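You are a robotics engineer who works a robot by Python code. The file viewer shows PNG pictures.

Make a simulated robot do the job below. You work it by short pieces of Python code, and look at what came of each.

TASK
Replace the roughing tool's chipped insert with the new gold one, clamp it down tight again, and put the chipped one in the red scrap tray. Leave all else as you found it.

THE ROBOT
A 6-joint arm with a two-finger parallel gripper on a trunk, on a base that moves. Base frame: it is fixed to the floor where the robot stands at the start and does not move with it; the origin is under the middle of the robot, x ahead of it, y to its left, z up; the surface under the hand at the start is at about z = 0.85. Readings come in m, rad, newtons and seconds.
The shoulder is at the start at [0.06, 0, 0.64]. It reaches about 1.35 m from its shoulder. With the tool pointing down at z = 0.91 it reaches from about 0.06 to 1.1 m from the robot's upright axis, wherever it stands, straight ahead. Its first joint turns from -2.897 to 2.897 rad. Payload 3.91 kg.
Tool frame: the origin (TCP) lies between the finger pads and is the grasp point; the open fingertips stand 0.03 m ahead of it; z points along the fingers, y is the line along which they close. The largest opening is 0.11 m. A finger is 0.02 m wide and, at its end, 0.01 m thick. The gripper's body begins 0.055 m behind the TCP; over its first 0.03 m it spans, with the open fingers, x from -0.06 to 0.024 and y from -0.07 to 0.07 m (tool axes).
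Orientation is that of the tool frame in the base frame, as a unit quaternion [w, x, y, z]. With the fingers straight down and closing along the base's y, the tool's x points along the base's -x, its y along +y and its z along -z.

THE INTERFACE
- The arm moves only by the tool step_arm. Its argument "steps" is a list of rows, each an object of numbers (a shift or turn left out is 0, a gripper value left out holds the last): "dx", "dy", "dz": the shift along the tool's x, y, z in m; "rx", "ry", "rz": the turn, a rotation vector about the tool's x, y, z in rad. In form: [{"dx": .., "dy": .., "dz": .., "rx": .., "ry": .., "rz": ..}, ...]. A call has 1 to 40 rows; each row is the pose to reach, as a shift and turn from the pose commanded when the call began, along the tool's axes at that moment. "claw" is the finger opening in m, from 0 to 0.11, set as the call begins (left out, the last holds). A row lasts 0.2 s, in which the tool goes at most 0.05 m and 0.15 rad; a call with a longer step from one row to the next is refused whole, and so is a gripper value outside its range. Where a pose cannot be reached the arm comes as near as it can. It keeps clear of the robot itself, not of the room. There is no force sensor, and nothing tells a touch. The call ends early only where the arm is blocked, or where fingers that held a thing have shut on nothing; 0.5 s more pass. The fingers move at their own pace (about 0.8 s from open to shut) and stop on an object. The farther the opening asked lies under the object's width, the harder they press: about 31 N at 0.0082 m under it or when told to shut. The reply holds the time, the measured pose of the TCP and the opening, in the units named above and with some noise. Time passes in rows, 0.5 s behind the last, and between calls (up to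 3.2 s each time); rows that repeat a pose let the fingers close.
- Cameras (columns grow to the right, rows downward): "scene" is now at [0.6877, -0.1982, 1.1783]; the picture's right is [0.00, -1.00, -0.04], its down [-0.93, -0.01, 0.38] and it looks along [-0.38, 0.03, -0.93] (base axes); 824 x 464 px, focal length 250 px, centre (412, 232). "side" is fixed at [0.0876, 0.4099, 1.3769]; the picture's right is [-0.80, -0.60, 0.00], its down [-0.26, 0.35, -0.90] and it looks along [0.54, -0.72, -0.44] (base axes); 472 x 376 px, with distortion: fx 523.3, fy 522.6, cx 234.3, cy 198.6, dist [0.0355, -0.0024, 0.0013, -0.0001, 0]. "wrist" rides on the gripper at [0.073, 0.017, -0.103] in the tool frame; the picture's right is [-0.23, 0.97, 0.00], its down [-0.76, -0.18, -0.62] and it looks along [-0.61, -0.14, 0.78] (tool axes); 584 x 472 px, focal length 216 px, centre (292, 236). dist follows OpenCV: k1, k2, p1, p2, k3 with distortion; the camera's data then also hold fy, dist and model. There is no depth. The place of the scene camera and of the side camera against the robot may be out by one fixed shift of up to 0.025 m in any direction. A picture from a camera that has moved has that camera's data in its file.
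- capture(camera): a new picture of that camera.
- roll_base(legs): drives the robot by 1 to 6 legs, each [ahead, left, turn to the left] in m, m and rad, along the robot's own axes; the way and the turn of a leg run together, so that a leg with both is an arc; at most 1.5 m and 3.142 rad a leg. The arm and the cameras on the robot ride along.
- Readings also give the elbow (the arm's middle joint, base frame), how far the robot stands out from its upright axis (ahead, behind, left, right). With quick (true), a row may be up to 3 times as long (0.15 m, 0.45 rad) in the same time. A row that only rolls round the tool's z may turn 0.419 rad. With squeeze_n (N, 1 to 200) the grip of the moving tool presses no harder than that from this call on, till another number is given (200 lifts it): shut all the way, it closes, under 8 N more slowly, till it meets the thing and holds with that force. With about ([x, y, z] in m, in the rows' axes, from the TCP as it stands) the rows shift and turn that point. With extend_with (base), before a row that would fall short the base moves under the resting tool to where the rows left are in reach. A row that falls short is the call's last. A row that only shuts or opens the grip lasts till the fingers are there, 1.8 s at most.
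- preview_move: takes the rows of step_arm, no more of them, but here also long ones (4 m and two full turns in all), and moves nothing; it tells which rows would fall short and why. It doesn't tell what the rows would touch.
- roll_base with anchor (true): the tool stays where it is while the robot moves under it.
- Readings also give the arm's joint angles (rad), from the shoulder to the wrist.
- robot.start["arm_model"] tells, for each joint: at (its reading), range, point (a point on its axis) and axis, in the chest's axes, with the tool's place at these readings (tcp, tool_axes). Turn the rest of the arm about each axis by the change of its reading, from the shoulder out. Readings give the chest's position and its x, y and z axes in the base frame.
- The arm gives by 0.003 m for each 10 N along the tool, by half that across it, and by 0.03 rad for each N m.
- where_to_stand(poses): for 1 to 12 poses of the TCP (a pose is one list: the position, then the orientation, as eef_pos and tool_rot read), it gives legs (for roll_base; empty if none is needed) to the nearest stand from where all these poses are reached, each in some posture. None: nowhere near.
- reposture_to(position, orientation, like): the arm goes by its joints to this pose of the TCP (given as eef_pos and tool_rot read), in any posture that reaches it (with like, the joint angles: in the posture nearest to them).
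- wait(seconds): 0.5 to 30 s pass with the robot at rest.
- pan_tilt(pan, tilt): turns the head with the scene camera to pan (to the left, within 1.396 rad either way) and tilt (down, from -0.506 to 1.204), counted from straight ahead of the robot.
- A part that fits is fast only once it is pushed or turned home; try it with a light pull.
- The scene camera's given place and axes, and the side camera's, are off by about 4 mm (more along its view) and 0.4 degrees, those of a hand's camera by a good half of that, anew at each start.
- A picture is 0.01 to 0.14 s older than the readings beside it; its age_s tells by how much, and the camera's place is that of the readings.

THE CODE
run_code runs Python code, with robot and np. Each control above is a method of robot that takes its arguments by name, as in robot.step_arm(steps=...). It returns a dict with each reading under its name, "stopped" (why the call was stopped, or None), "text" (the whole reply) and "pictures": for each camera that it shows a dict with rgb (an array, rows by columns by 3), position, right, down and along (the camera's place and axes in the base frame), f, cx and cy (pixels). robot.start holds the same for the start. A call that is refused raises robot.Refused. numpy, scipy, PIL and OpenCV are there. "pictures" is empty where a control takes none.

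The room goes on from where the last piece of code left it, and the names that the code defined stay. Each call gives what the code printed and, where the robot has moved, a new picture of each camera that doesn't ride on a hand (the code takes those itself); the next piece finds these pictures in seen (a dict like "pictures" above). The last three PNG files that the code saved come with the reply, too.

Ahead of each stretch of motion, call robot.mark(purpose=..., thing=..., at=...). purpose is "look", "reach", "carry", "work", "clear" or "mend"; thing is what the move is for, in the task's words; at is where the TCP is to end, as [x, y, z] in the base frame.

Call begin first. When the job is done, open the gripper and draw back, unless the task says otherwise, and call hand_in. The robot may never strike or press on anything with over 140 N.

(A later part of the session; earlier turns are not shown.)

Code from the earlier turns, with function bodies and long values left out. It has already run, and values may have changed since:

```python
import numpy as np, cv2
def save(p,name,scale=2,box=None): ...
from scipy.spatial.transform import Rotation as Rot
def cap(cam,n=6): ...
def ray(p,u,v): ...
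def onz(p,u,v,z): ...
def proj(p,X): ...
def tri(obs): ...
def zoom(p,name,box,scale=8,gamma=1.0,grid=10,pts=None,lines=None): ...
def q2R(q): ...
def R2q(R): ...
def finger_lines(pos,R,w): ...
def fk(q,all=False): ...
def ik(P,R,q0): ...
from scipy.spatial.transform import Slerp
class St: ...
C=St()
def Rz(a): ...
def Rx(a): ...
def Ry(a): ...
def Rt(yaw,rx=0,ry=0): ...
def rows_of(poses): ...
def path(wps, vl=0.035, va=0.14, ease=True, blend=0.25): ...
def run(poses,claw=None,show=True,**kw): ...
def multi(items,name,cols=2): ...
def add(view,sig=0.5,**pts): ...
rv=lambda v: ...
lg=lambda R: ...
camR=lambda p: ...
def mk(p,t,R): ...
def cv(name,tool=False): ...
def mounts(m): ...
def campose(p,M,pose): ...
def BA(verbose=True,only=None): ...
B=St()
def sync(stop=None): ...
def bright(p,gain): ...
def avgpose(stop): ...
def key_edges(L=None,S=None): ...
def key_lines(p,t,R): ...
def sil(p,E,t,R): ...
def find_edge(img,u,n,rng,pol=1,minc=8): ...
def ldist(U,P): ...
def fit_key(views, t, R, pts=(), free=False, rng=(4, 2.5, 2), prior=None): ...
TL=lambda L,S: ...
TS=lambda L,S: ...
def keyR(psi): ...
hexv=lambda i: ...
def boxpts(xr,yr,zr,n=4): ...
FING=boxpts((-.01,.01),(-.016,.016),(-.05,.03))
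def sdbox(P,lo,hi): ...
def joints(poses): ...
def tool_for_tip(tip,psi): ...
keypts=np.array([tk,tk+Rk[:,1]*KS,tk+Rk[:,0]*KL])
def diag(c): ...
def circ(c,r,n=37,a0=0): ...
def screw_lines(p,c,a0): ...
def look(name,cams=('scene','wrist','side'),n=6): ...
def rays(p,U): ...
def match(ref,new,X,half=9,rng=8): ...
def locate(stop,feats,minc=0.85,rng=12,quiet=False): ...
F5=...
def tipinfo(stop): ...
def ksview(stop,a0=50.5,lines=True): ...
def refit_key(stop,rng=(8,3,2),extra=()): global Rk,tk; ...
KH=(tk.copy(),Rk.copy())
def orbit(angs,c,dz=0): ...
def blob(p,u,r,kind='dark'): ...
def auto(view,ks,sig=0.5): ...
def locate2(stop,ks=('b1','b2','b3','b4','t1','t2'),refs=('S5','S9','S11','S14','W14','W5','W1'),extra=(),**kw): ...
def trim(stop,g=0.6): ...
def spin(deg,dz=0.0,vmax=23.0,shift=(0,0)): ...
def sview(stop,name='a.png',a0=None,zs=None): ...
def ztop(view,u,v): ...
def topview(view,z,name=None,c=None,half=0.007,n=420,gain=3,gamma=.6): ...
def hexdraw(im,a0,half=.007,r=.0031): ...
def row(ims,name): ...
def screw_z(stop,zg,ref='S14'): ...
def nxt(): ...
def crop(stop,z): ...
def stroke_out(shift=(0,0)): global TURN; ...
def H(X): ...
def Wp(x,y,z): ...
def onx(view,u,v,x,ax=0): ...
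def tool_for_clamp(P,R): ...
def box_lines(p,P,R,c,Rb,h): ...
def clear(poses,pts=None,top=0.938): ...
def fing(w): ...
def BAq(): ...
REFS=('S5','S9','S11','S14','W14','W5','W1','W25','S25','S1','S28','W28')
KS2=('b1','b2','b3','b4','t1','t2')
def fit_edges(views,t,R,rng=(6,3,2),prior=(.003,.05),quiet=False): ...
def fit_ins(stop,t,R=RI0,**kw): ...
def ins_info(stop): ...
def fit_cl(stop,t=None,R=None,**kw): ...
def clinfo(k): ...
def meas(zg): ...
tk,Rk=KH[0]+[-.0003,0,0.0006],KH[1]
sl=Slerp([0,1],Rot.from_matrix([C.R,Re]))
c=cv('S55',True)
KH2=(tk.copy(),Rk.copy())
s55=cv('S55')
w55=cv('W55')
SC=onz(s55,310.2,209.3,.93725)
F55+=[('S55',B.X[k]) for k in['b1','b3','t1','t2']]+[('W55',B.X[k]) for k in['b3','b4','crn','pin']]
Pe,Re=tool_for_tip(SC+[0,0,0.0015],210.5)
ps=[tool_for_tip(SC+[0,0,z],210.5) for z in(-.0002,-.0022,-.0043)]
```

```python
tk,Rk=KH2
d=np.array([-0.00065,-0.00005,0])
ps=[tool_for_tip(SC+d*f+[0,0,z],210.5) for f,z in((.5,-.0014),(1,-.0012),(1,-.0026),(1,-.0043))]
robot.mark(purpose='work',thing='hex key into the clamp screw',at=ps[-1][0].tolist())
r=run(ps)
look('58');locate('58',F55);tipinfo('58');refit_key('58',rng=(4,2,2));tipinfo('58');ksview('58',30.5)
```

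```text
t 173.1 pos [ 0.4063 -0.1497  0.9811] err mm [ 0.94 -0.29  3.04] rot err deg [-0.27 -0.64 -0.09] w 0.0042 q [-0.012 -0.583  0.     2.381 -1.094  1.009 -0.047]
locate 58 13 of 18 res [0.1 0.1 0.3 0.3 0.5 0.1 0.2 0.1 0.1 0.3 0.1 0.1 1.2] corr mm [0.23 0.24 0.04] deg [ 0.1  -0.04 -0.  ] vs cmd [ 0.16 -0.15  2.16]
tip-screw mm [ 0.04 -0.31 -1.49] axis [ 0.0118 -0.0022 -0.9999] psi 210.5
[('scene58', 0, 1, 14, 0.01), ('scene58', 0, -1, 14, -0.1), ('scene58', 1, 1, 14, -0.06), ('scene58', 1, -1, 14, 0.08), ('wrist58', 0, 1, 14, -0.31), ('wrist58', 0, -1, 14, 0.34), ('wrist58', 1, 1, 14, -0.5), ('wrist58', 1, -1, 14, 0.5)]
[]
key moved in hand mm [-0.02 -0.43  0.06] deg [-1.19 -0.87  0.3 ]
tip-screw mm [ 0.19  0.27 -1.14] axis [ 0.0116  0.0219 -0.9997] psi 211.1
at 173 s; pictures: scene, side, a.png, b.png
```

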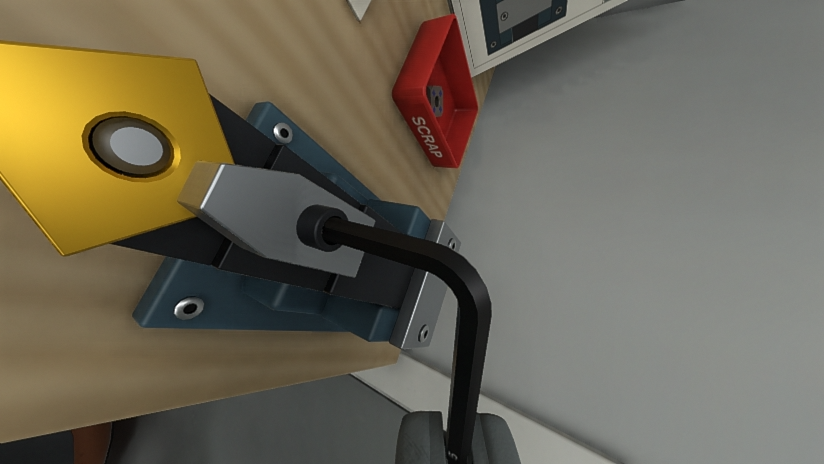

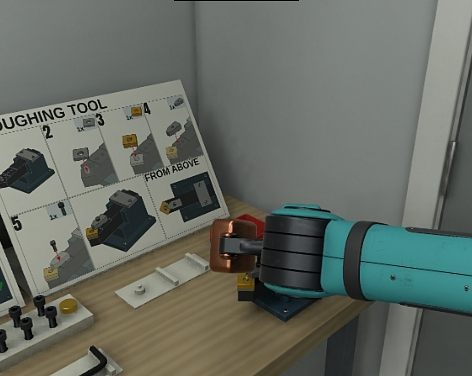

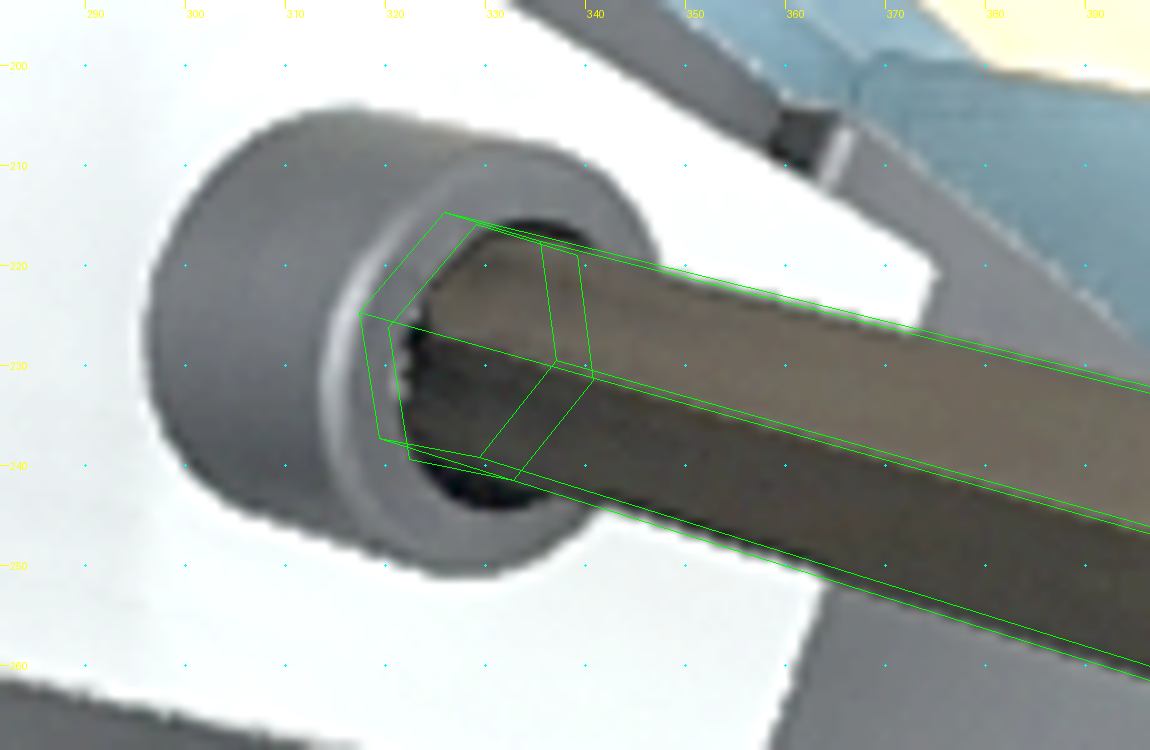

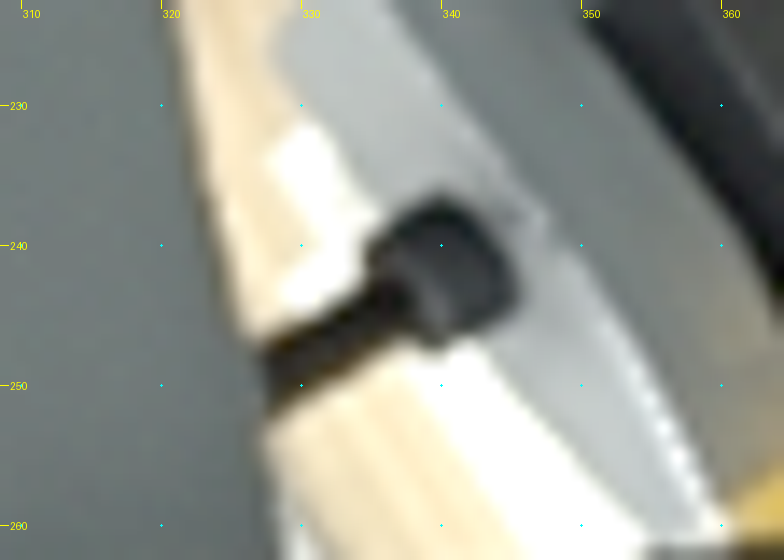

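```python
tk,Rk=KH2
d=np.array([-0.0007,-0.00045,0])
ps=[tool_for_tip(SC+d+[0,0,z],a) for a,z in((209.5,-.003),(208.3,-.003),(207.3,-.0036),(207.3,-.0045))]
r=run(ps)
look('59');locate('59',F55);tipinfo('59');refit_key('59',rng=(4,2,2));tipinfo('59');ksview('59',29)
```

```text
t 174.1 pos [ 0.4072 -0.1464  0.9788] err mm [2.36 0.22 0.94] rot err deg [-0.11  0.12 -0.17] w 0.0042 q [-0.042 -0.562  0.     2.37  -1.094  1.086 -0.002]
locate 59 15 of 18 res [0.2 0.2 0.1 0.4 0.3 0.2 0.4 0.2 0.1 0.2 0.1 0.3 0.  0.  0.9] corr mm [-0.59 -0.15  0.26] deg [ 0.05 -0.04  0.02] vs cmd [0.72 0.27 0.93]
tip-screw mm [-0.01 -0.37 -3.64] axis [-0.0012 -0.0003 -1.    ] psi 207.1
[('scene59', 0, 1, 14, 0.05), ('scene59', 0, -1, 14, -0.12), ('scene59', 1, 1, 14, 0.06), ('scene59', 1, -1, 14, -0.01), ('wrist59', 0, 1, 14, -0.19), ('wrist59', 0, -1, 14, 0.3), ('wrist59', 1, 1, 14, -0.59), ('wrist59', 1, -1, 14, 0.51)]
[]
key moved in hand mm [ 0.01 -0.1   0.15] deg [-1.16 -0.85 -0.1 ]
tip-screw mm [-0.07  0.16 -3.62] axis [-0.0052  0.0204 -0.9998] psi 207.9
at 174 s; pictures: scene, side, a.png, b.png
```

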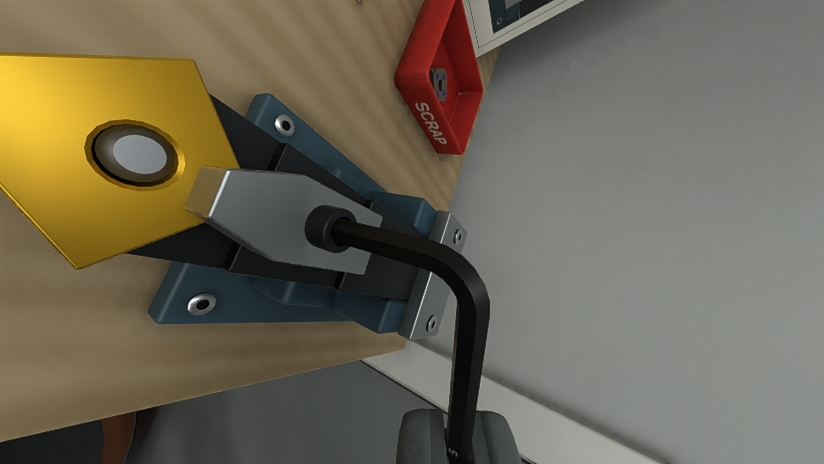

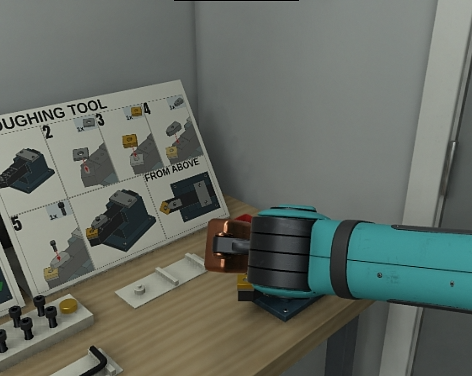

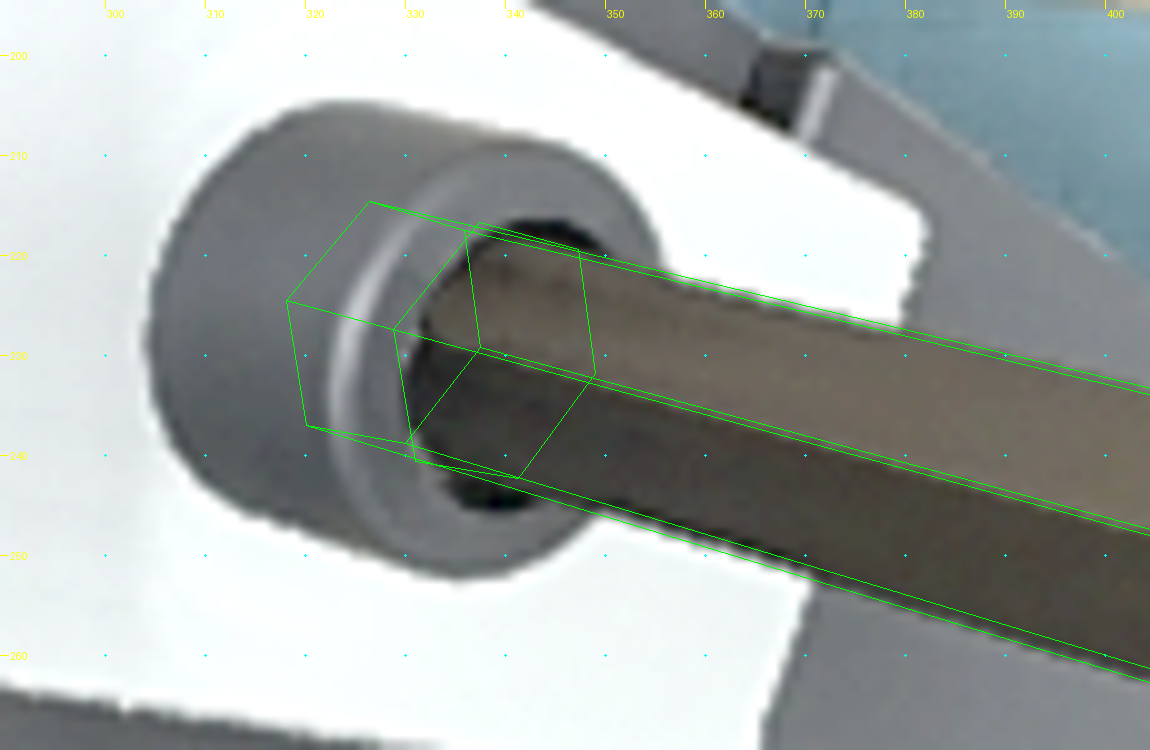

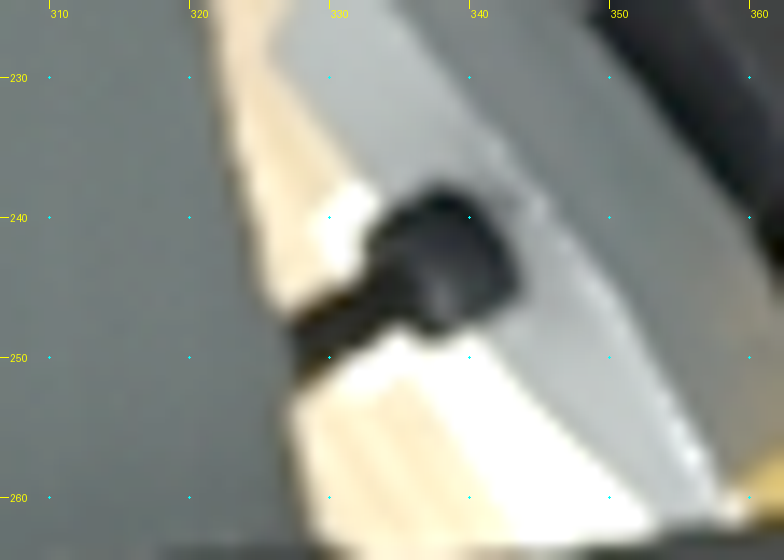

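```python
KH3=(tk.copy(),Rk.copy());PSI=207.3
def tighten(angs,k):
    global PSI
    ps=orbit([-a for a in angs],SC+[-0.0006,-0.0002,0]);PSI-=angs[-1]
    robot.mark(purpose='work',thing='tighten the clamp screw',at=ps[-1][0].tolist())
    r=run(ps)
    look(k);locate(k,F55+[f for f in F5[10:]],rng=25);print('commanded',PSI,'hand rot err deg',np.round(np.degrees(lg(B.pose[k][1]@C.R.T)),2))
    refit_key(k,rng=(8,4,2,2));tipinfo(k);print('key vs first hold',np.round((tk-KH3[0])*1e3,2),np.round(np.degrees(lg(Rk@KH3[1].T)),2));ksview(k,PSI)
tighten([2,6,10,14,16],'60')
```

```text
t 175.4 pos [ 0.4059 -0.1319  0.9782] err mm [ 0.78 -1.39  0.34] rot err deg [-0.35  0.11  0.17] w 0.0042 q [-0.136 -0.466  0.     2.32  -1.075  1.379  0.216]
locate 60 17 of 30 res [0.2 0.2 0.3 0.5 0.5 1.5 0.1 0.1 0.4 0.5 0.3 0.3 0.2 0.5 1.5 0.9 0.6] corr mm [-0.05  0.1   0.29] deg [ 0.05 -0.02  0.06] vs cmd [ 0.57 -0.76  0.64]
commanded 191.3 hand rot err deg [-0.22  0.04  0.25]
[('scene60', 0, 1, 14, 0.0), ('scene60', 0, -1, 14, -0.05), ('scene60', 1, 1, 14, -0.06), ('scene60', 1, -1, 14, 0.05), ('wrist60', 0, 1, 14, -0.31), ('wrist60', 0, -1, 14, 0.29), ('wrist60', 1, 1, 14, -0.44), ('wrist60', 1, -1, 14, 0.51)]
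[]
key moved in hand mm [ 0.01  0.42 -1.3 ] deg [ 1.2  -1.43 -0.41]
tip-screw mm [-0.02  0.08 -3.56] axis [ 0.0112 -0.002  -0.9999] psi 193.8
key vs first hold [ 0.01  0.42 -1.3 ] [ 1.2  -1.43 -0.41]
at 175 s; pictures: scene, side, a.png, b.png
```

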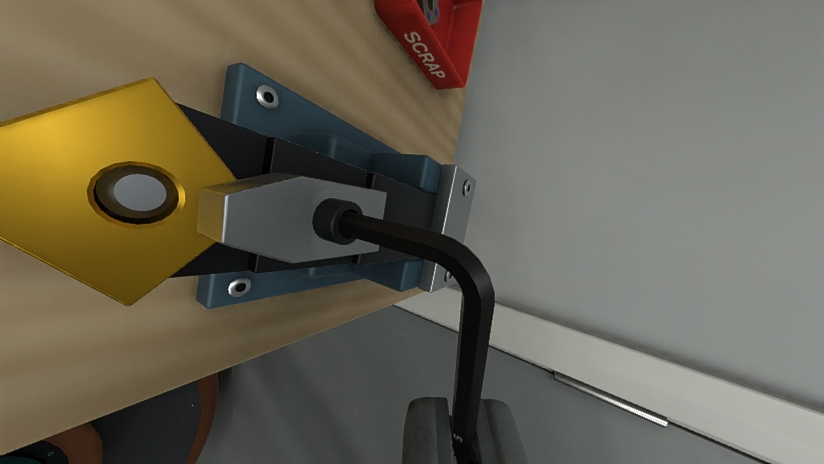

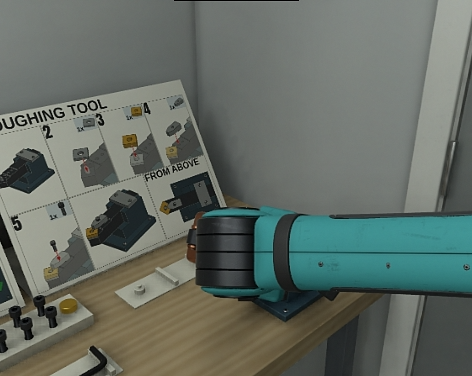

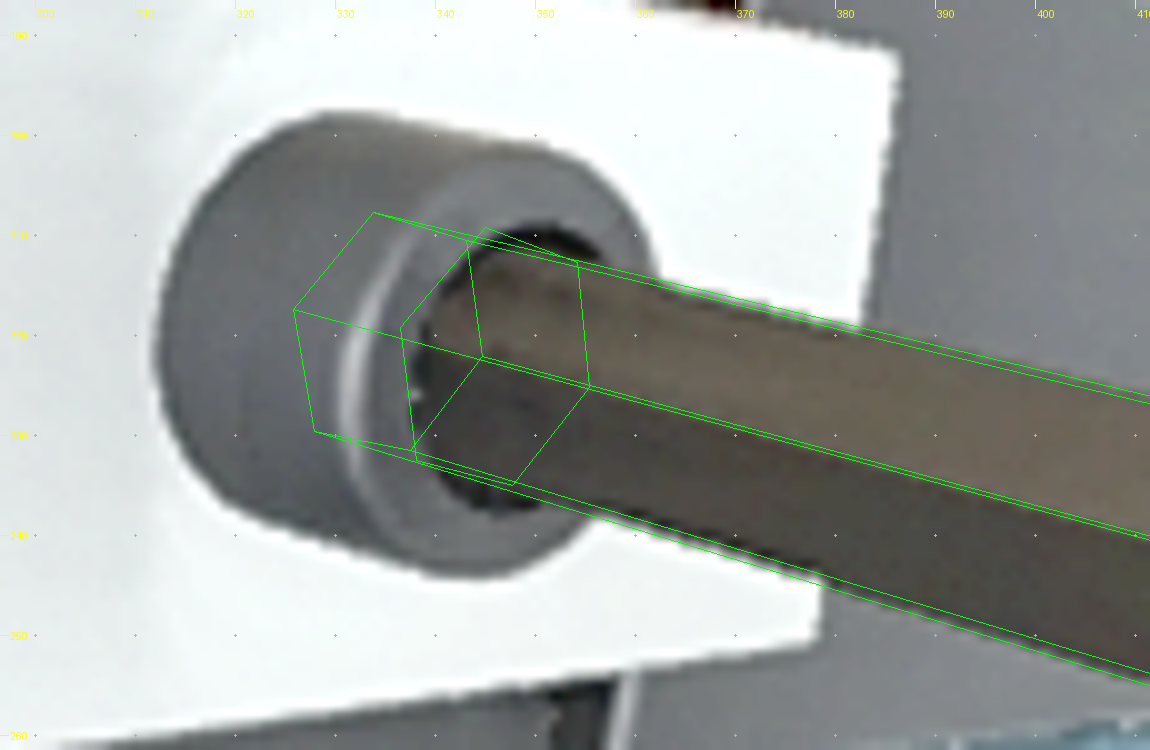

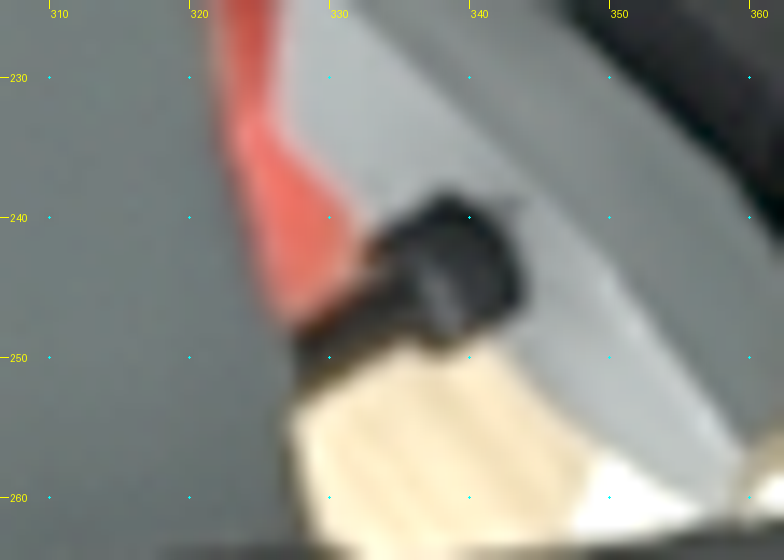

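```python
tighten([2,5,8,11,13],'61')
print('key at the pads',np.round((tk+Rk[:,0]*(-tk[0]))*1e3,2))
```

```text
t 176.7 pos [ 0.4085 -0.1202  0.9779] err mm [-0.12 -2.31  0.04] rot err deg [-0.15  0.14  0.21] w 0.0042 q [-0.162 -0.379  0.     2.265 -1.012  1.571  0.365]
locate 61 12 of 30 res [0.5 2.5 1.3 0.6 0.6 0.2 1.  0.3 1.3 0.5 0.3 0.1] corr mm [0.2  0.01 0.47] deg [-0.02  0.03  0.17] vs cmd [ 0.15 -1.6   0.44]
commanded 178.3 hand rot err deg [-0.09  0.19  0.42]
[('scene61', 0, 1, 14, 0.08), ('scene61', 0, -1, 14, -0.06), ('scene61', 1, 1, 14, -0.0), ('scene61', 1, -1, 14, -0.0), ('wrist61', 0, 1, 14, -0.19), ('wrist61', 0, -1, 14, 0.31), ('wrist61', 1, 1, 14, -0.4), ('wrist61', 1, -1, 14, 0.4)]
[]
key moved in hand mm [-0.09  0.14 -0.91] deg [ 0.38 -1.2  -0.21]
tip-screw mm [ 0.14  0.1  -3.55] axis [ 0.0163 -0.0089 -0.9998] psi 182.1
key vs first hold [-0.09  0.55 -2.21] [ 1.59 -2.64 -0.61]
key at the pads [-0.11 -0.49 24.57]
at 177 s; pictures: scene, side, a.png, b.png
```

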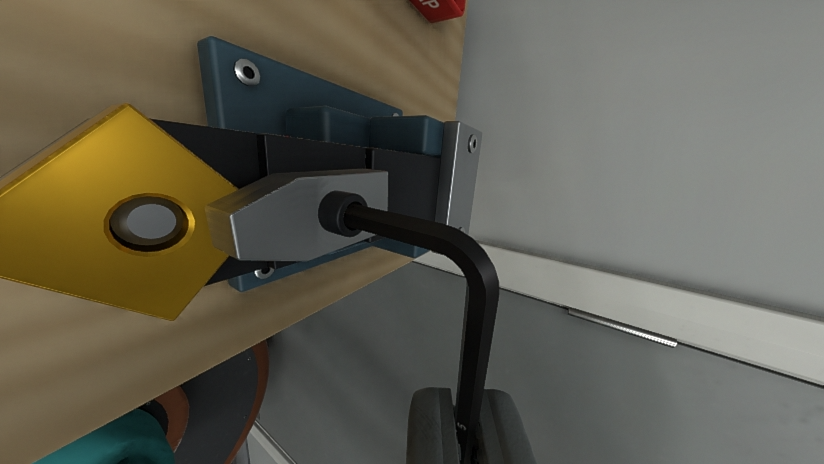

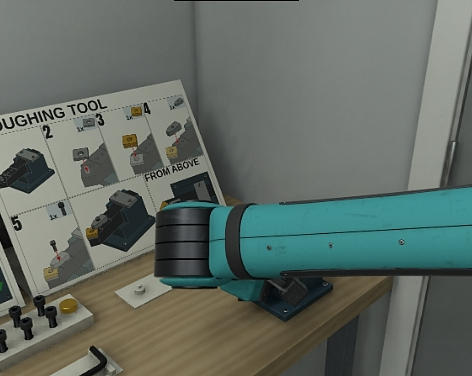

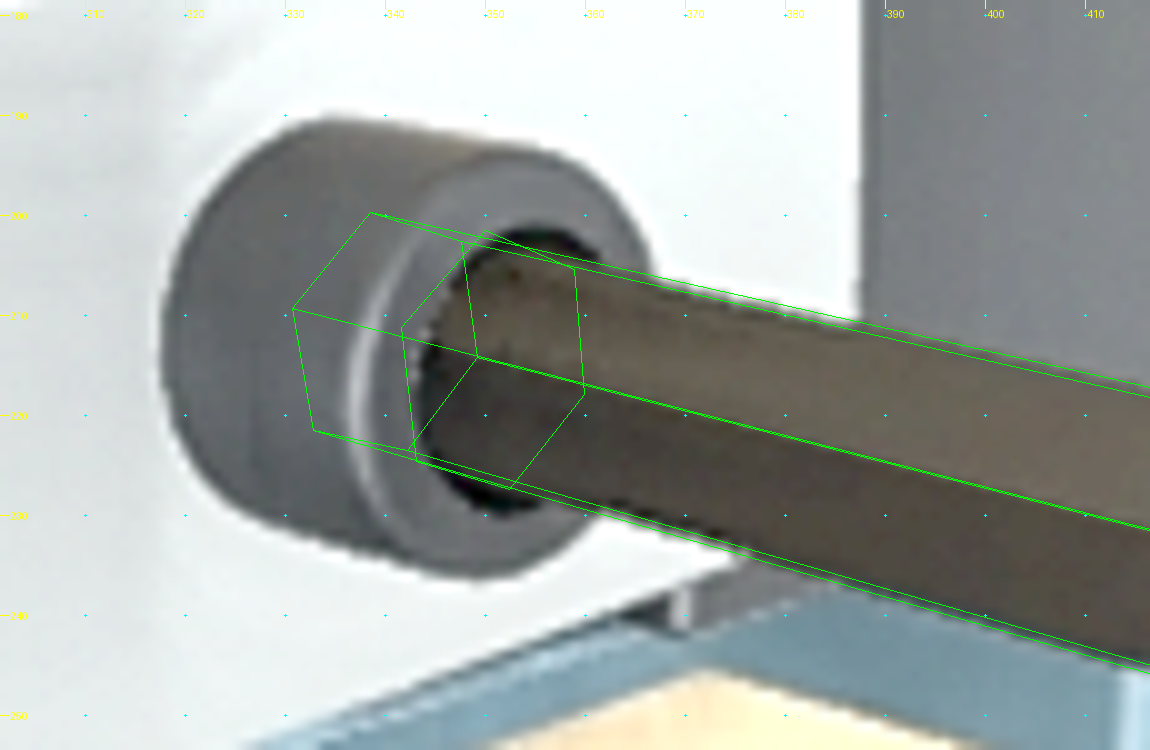

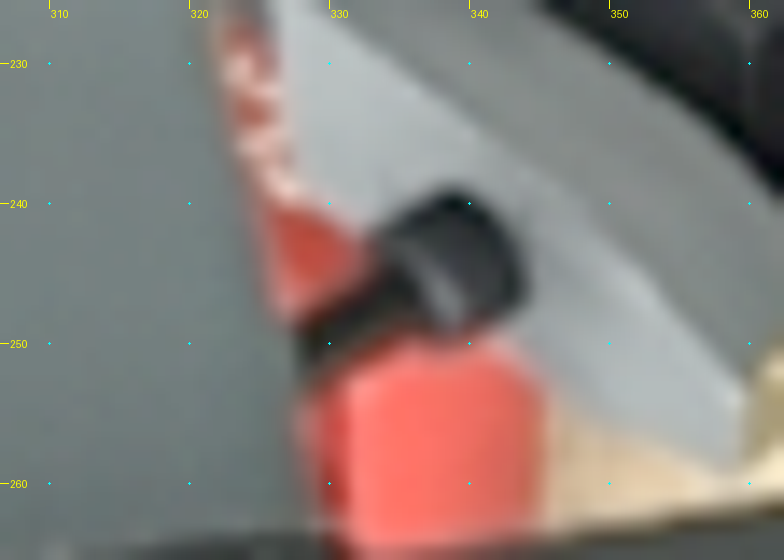

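```python
tighten([2,5,8,11,13,14],'62')
print('key at the pads',np.round((tk+Rk[:,0]*(-tk[0]))*1e3,2))
```

```text
t 178.2 pos [ 0.4155 -0.1069  0.9782] err mm [ 0.05 -1.35  0.34] rot err deg [-0.03  0.58  0.17] w 0.0043 q [-0.154 -0.286  0.     2.197 -0.92   1.744  0.508]
locate 62 10 of 30 res [0.4 0.4 1.  0.2 0.3 0.1 1.  0.1 0.8 0.1] corr mm [ 0.09 -0.23  0.68] deg [ 0.   -0.01  0.08] vs cmd [ 0.05 -2.05  0.77]
commanded 164.3 hand rot err deg [0.09 0.54 0.25]
[('scene62', 0, 1, 14, -0.0), ('scene62', 0, -1, 14, -0.0), ('scene62', 1, 1, 14, -0.05), ('scene62', 1, -1, 14, 0.0), ('wrist62', 0, 1, 14, -0.3), ('wrist62', 0, -1, 14, 0.3), ('wrist62', 1, 1, 14, -0.2), ('wrist62', 1, -1, 14, 0.3)]
[]
key moved in hand mm [ 0.05  0.39 -0.73] deg [ 0.   -0.55 -0.34]
tip-screw mm [ 0.29  0.23 -3.55] axis [ 0.0074 -0.0101 -0.9999] psi 168.6
key vs first hold [-0.04  0.94 -2.94] [ 1.58 -3.19 -0.94]
key at the pads [-0.15 -0.42 24.36]
at 178 s; pictures: scene, side, a.png, b.png
```

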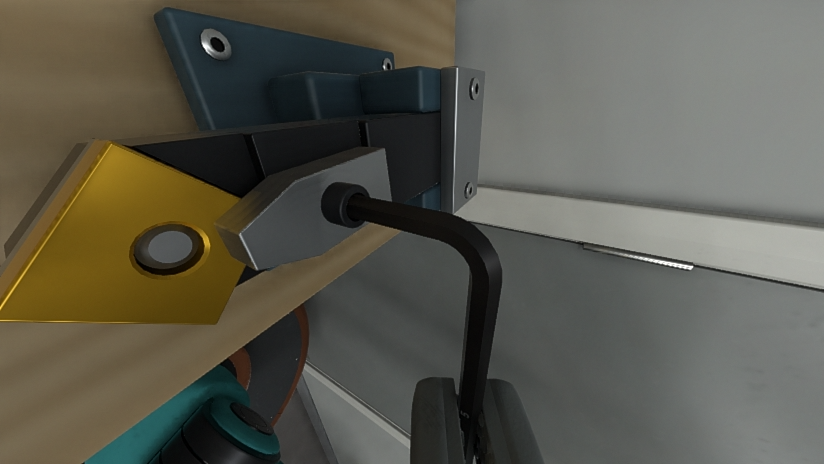

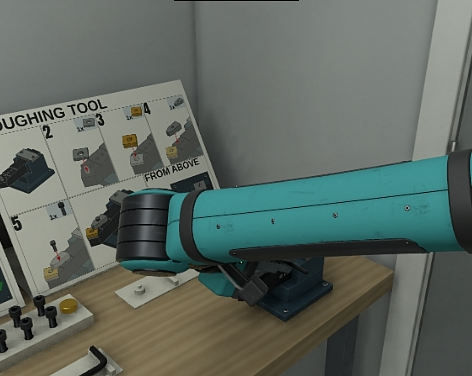

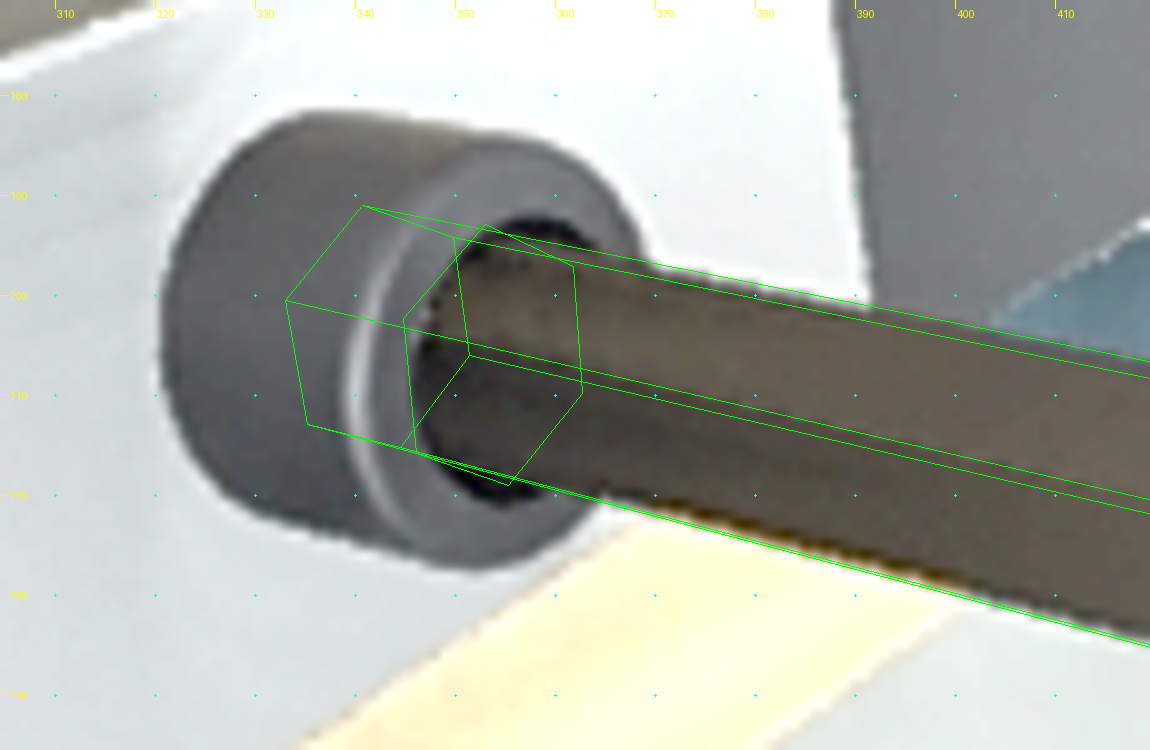

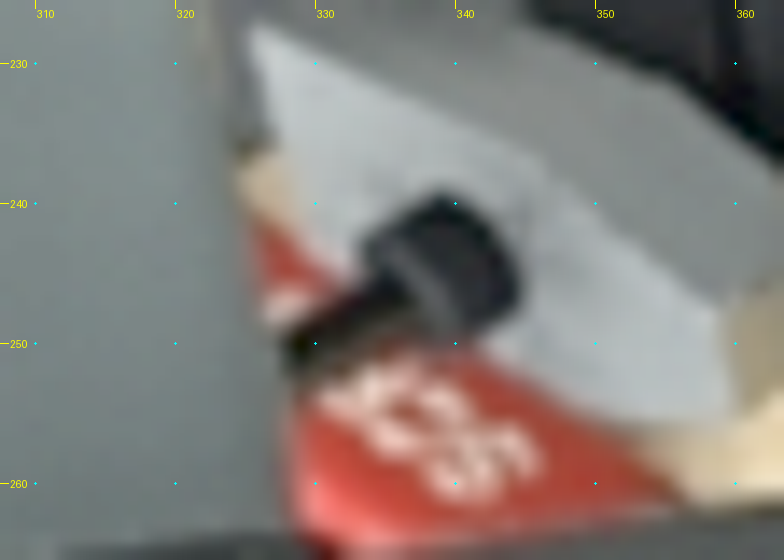

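```python
tighten([1.5,3.5,5],'63')
print('key at the pads',np.round((tk+Rk[:,0]*(-tk[0]))*1e3,2))
```

```text
t 179.1 pos [ 0.4192 -0.1043  0.9782] err mm [ 0.61 -2.71  0.34] rot err deg [-0.19  0.67 -0.33] w 0.0043 q [-0.145 -0.251  0.     2.171 -0.883  1.805  0.565]
locate 63 11 of 30 res [0.6 0.6 1.1 0.1 2.3 0.4 0.2 1.  0.5 0.6 0.4] corr mm [-0.32  0.2   0.44] deg [0.05 0.02 0.07] vs cmd [ 0.21 -1.68  0.75]
commanded 159.3 hand rot err deg [-0.    0.67 -0.21]
[('scene63', 0, 1, 14, 0.11), ('scene63', 0, -1, 14, -0.02), ('scene63', 1, 1, 14, -0.06), ('scene63', 1, -1, 14, 0.05), ('wrist63', 0, 1, 14, -0.31), ('wrist63', 0, -1, 14, 0.31), ('wrist63', 1, 1, 14, -0.43), ('wrist63', 1, -1, 14, 0.42)]
[]
key moved in hand mm [ 0.12 -0.12  0.07] deg [ 0.11 -0.21  0.06]
tip-screw mm [ 0.18 -0.11 -3.51] axis [ 0.006  -0.016  -0.9999] psi 163.3
key vs first hold [ 0.08  0.83 -2.87] [ 1.69 -3.41 -0.88]
key at the pads [-0.17 -0.49 24.62]
at 179 s; pictures: scene, side, a.png, b.png
```

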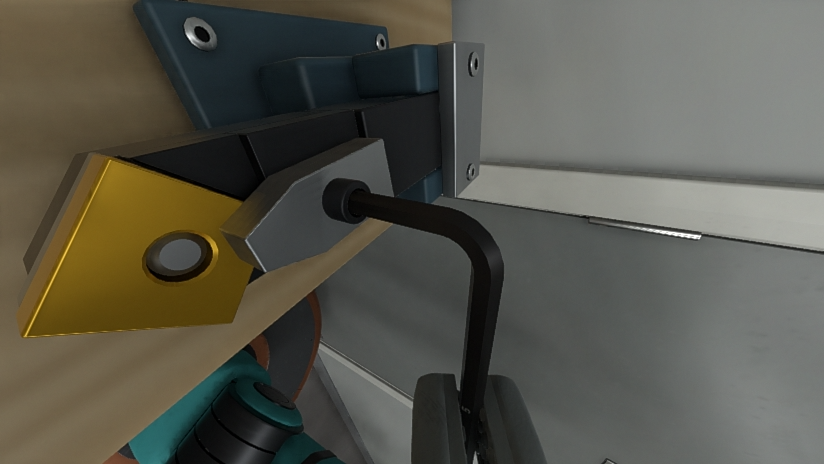

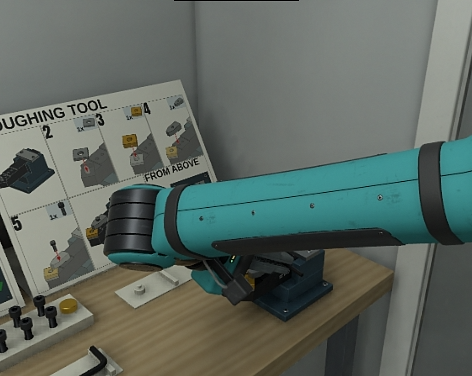

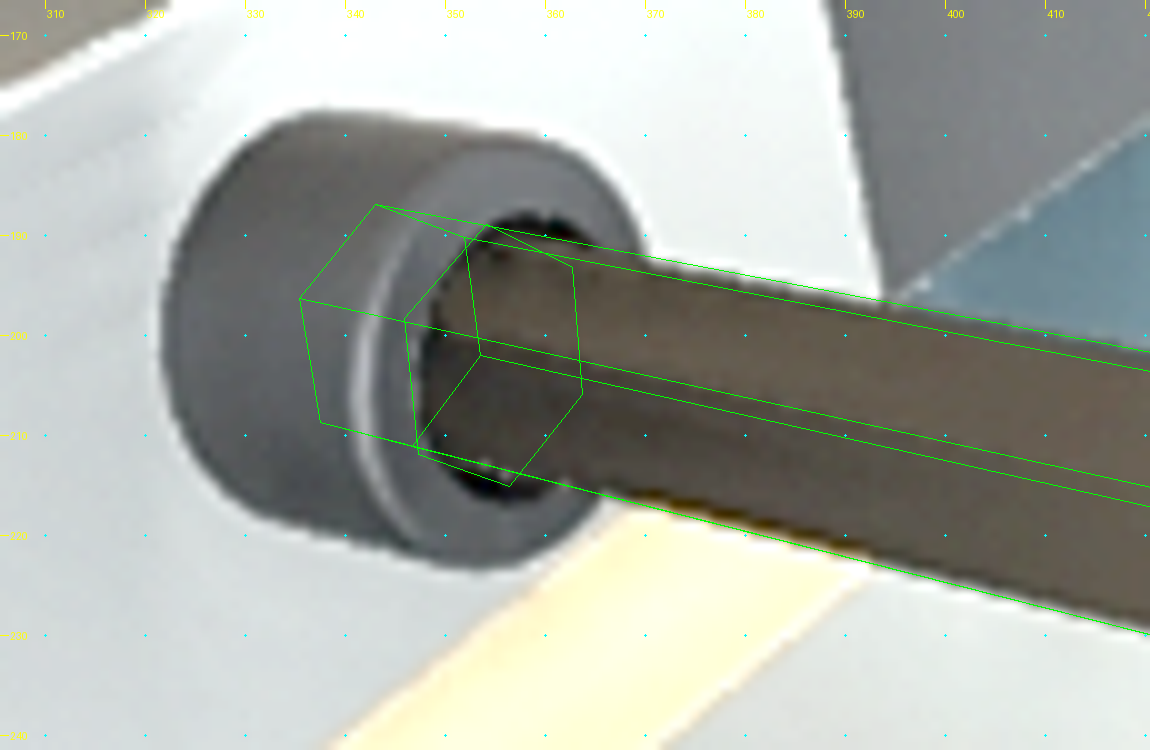

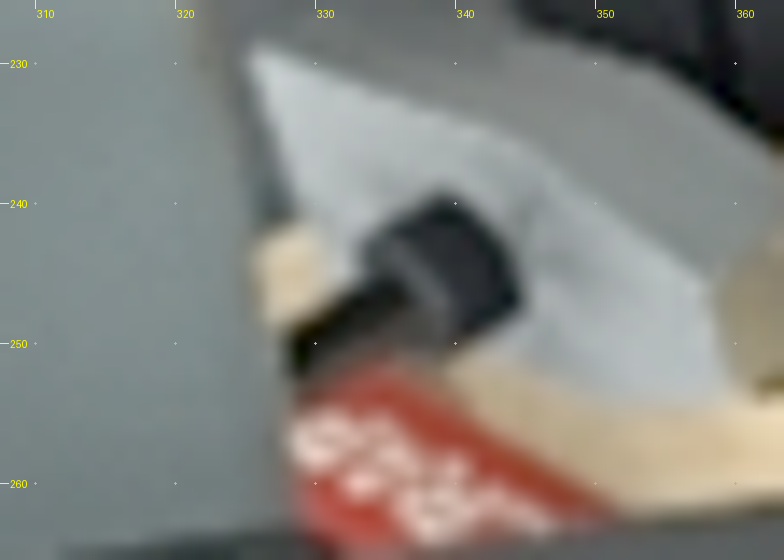

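```python
s62=cv('S62')
print(joints(orbit([-12],SC)),clear(orbit([-12],SC)))
tighten([1.5,4.5,7.5,10.5,12],'64')
print('key at the pads',np.round((tk+Rk[:,0]*(-tk[0]))*1e3,2))
```

```text
(array([[-0.1197, -0.1821,  0.    ,  2.1125, -0.7823,  1.9153,  0.7001]]), np.float64(0.09)) [56]
t 180.4 pos [ 0.4261 -0.095   0.9783] err mm [-1.34 -1.66  0.44] rot err deg [0.01 0.58 0.15] w 0.0042 q [-0.115 -0.183  0.     2.114 -0.787  1.918  0.689]
locate 64 7 of 30 res [0.3 0.2 1.3 0.1 0.8 1.  0.4] corr mm [0.53 0.03 0.75] deg [0.04 0.17 0.05] vs cmd [-0.41 -1.84  0.68]
commanded 147.3 hand rot err deg [0.11 0.76 0.11]
[('scene64', 0, 1, 14, 0.11), ('scene64', 0, -1, 14, -0.1), ('scene64', 1, 1, 14, -0.3), ('scene64', 1, -1, 14, 0.2), ('wrist64', 0, 1, 14, -0.3), ('wrist64', 0, -1, 14, 0.4), ('wrist64', 1, 1, 14, -0.3), ('wrist64', 1, -1, 14, 0.4)]
[]
key moved in hand mm [ 0.06 -0.21 -0.34] deg [-0.04 -0.82  0.14]
tip-screw mm [ 0.42 -0.2  -3.27] axis [ 0.0093 -0.0216 -0.9997] psi 152.2
key vs first hold [ 0.15  0.62 -3.2 ] [ 1.67 -4.22 -0.73]
key at the pads [-0.23 -0.56 25.05]
at 180 s; pictures: scene, side, a.png, b.png
```

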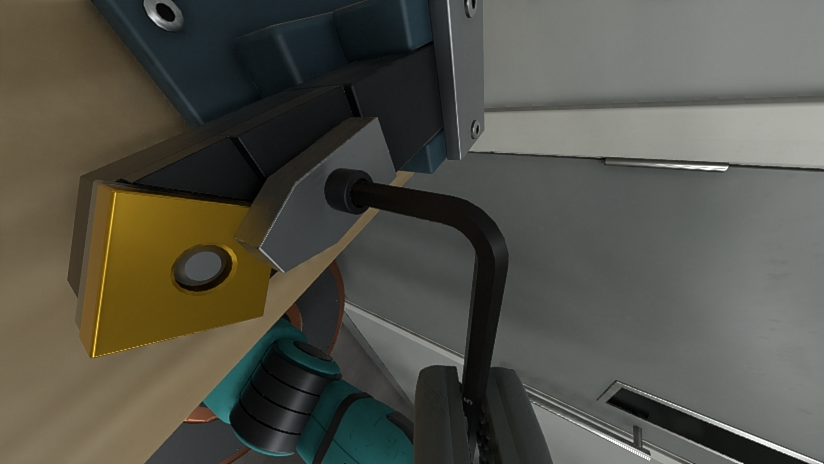

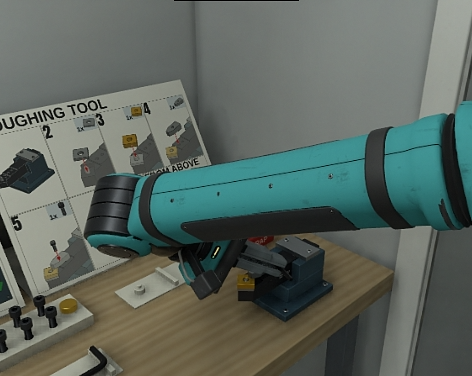

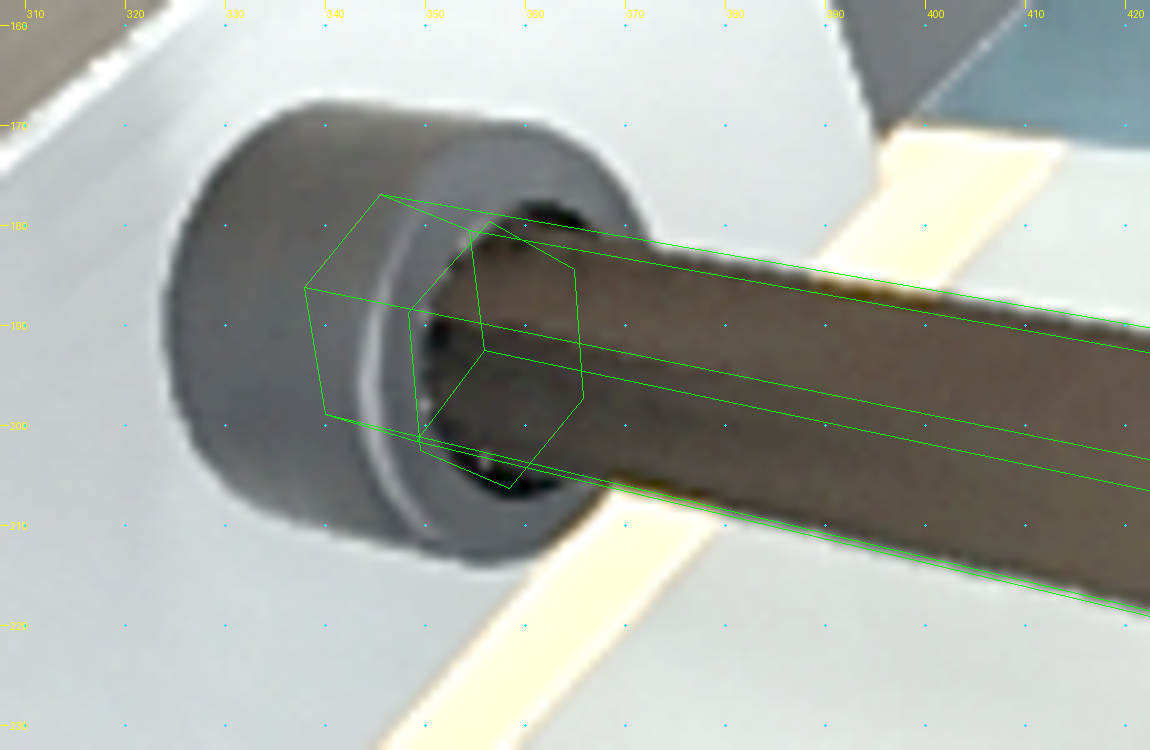

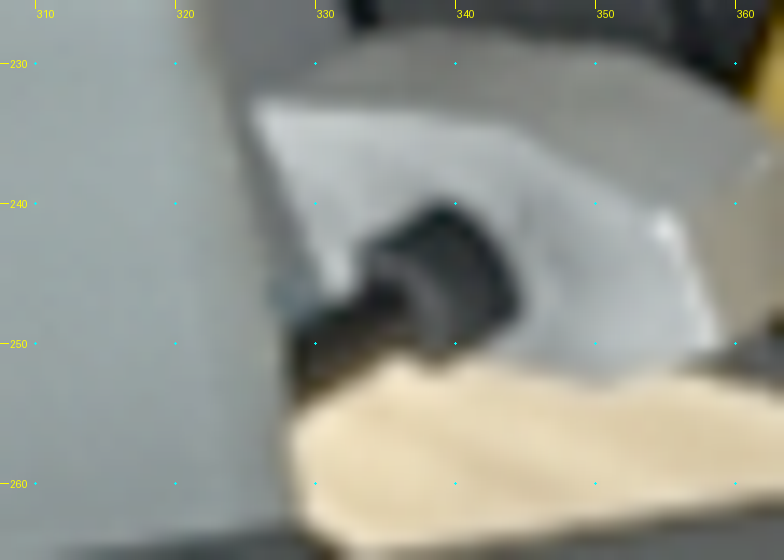

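```python
P_,R_=B.pose['64'];P_=P_-[0,0,0.0005]
P1=SC+Rz(1.5)@(P_-SC);R1=Rz(1.5)@R_
ps=[((P1+C.P)/2,R_),(P1,R1)]+[(P1+[0,0,z],R1) for z in(.002,.006,.011,.015)]
robot.mark(purpose='clear',thing='hex key out of the clamp screw',at=ps[-1][0].tolist())
r=run(ps)
look('65',n=12);locate('65',F55+F5[10:],rng=25);refit_key('65',rng=(8,4,2,2));tipinfo('65');print('key vs first hold',np.round((tk-KH3[0])*1e3,2),np.round(np.degrees(lg(Rk@KH3[1].T)),2));ksview('65',155)
row([hexdraw(topview('S65',.9371,gain=4),155),hexdraw(topview('S55',.93725,gain=4),29),hexdraw(topview('S5',.9372,gain=4),50.5)],'c.png')
```

```text
t 182.0 pos [ 0.4292 -0.1     0.9858] err mm [ 3.32 -3.87 -7.24] rot err deg [1.15 0.7  0.44] w 0.0067 q [-0.11  -0.197  0.     2.105 -0.798  1.908  0.632]
locate 65 12 of 30 res [1.7 0.5 0.3 1.3 0.1 0.6 0.2 0.6 1.4 1.  0.6 0.7] corr mm [0.14 0.1  0.26] deg [ 0.08  0.04 -0.09] vs cmd [ 3.08 -3.06 -7.38]
[('scene65', 0, 1, 14, 0.1), ('scene65', 0, -1, 14, 0.02), ('scene65', 1, 1, 7, 0.0), ('scene65', 1, -1, 6, -0.47), ('wrist65', 0, 1, 14, -0.06), ('wrist65', 0, -1, 14, 0.01), ('wrist65', 1, 1, 14, -0.38), ('wrist65', 1, -1, 14, 0.27)]
[]
key moved in hand mm [0.5  6.06 0.32] deg [ 6.68 -4.02 -6.2 ]
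tip-screw mm [ 0.69 -1.7  -2.61] axis [-0.1037 -0.0725 -0.992 ] psi 160.7
key vs first hold [ 0.65  6.68 -2.88] [ 8.14 -8.28 -7.12]
at 182 s; pictures: scene, side, a.png, b.png, c.png
```

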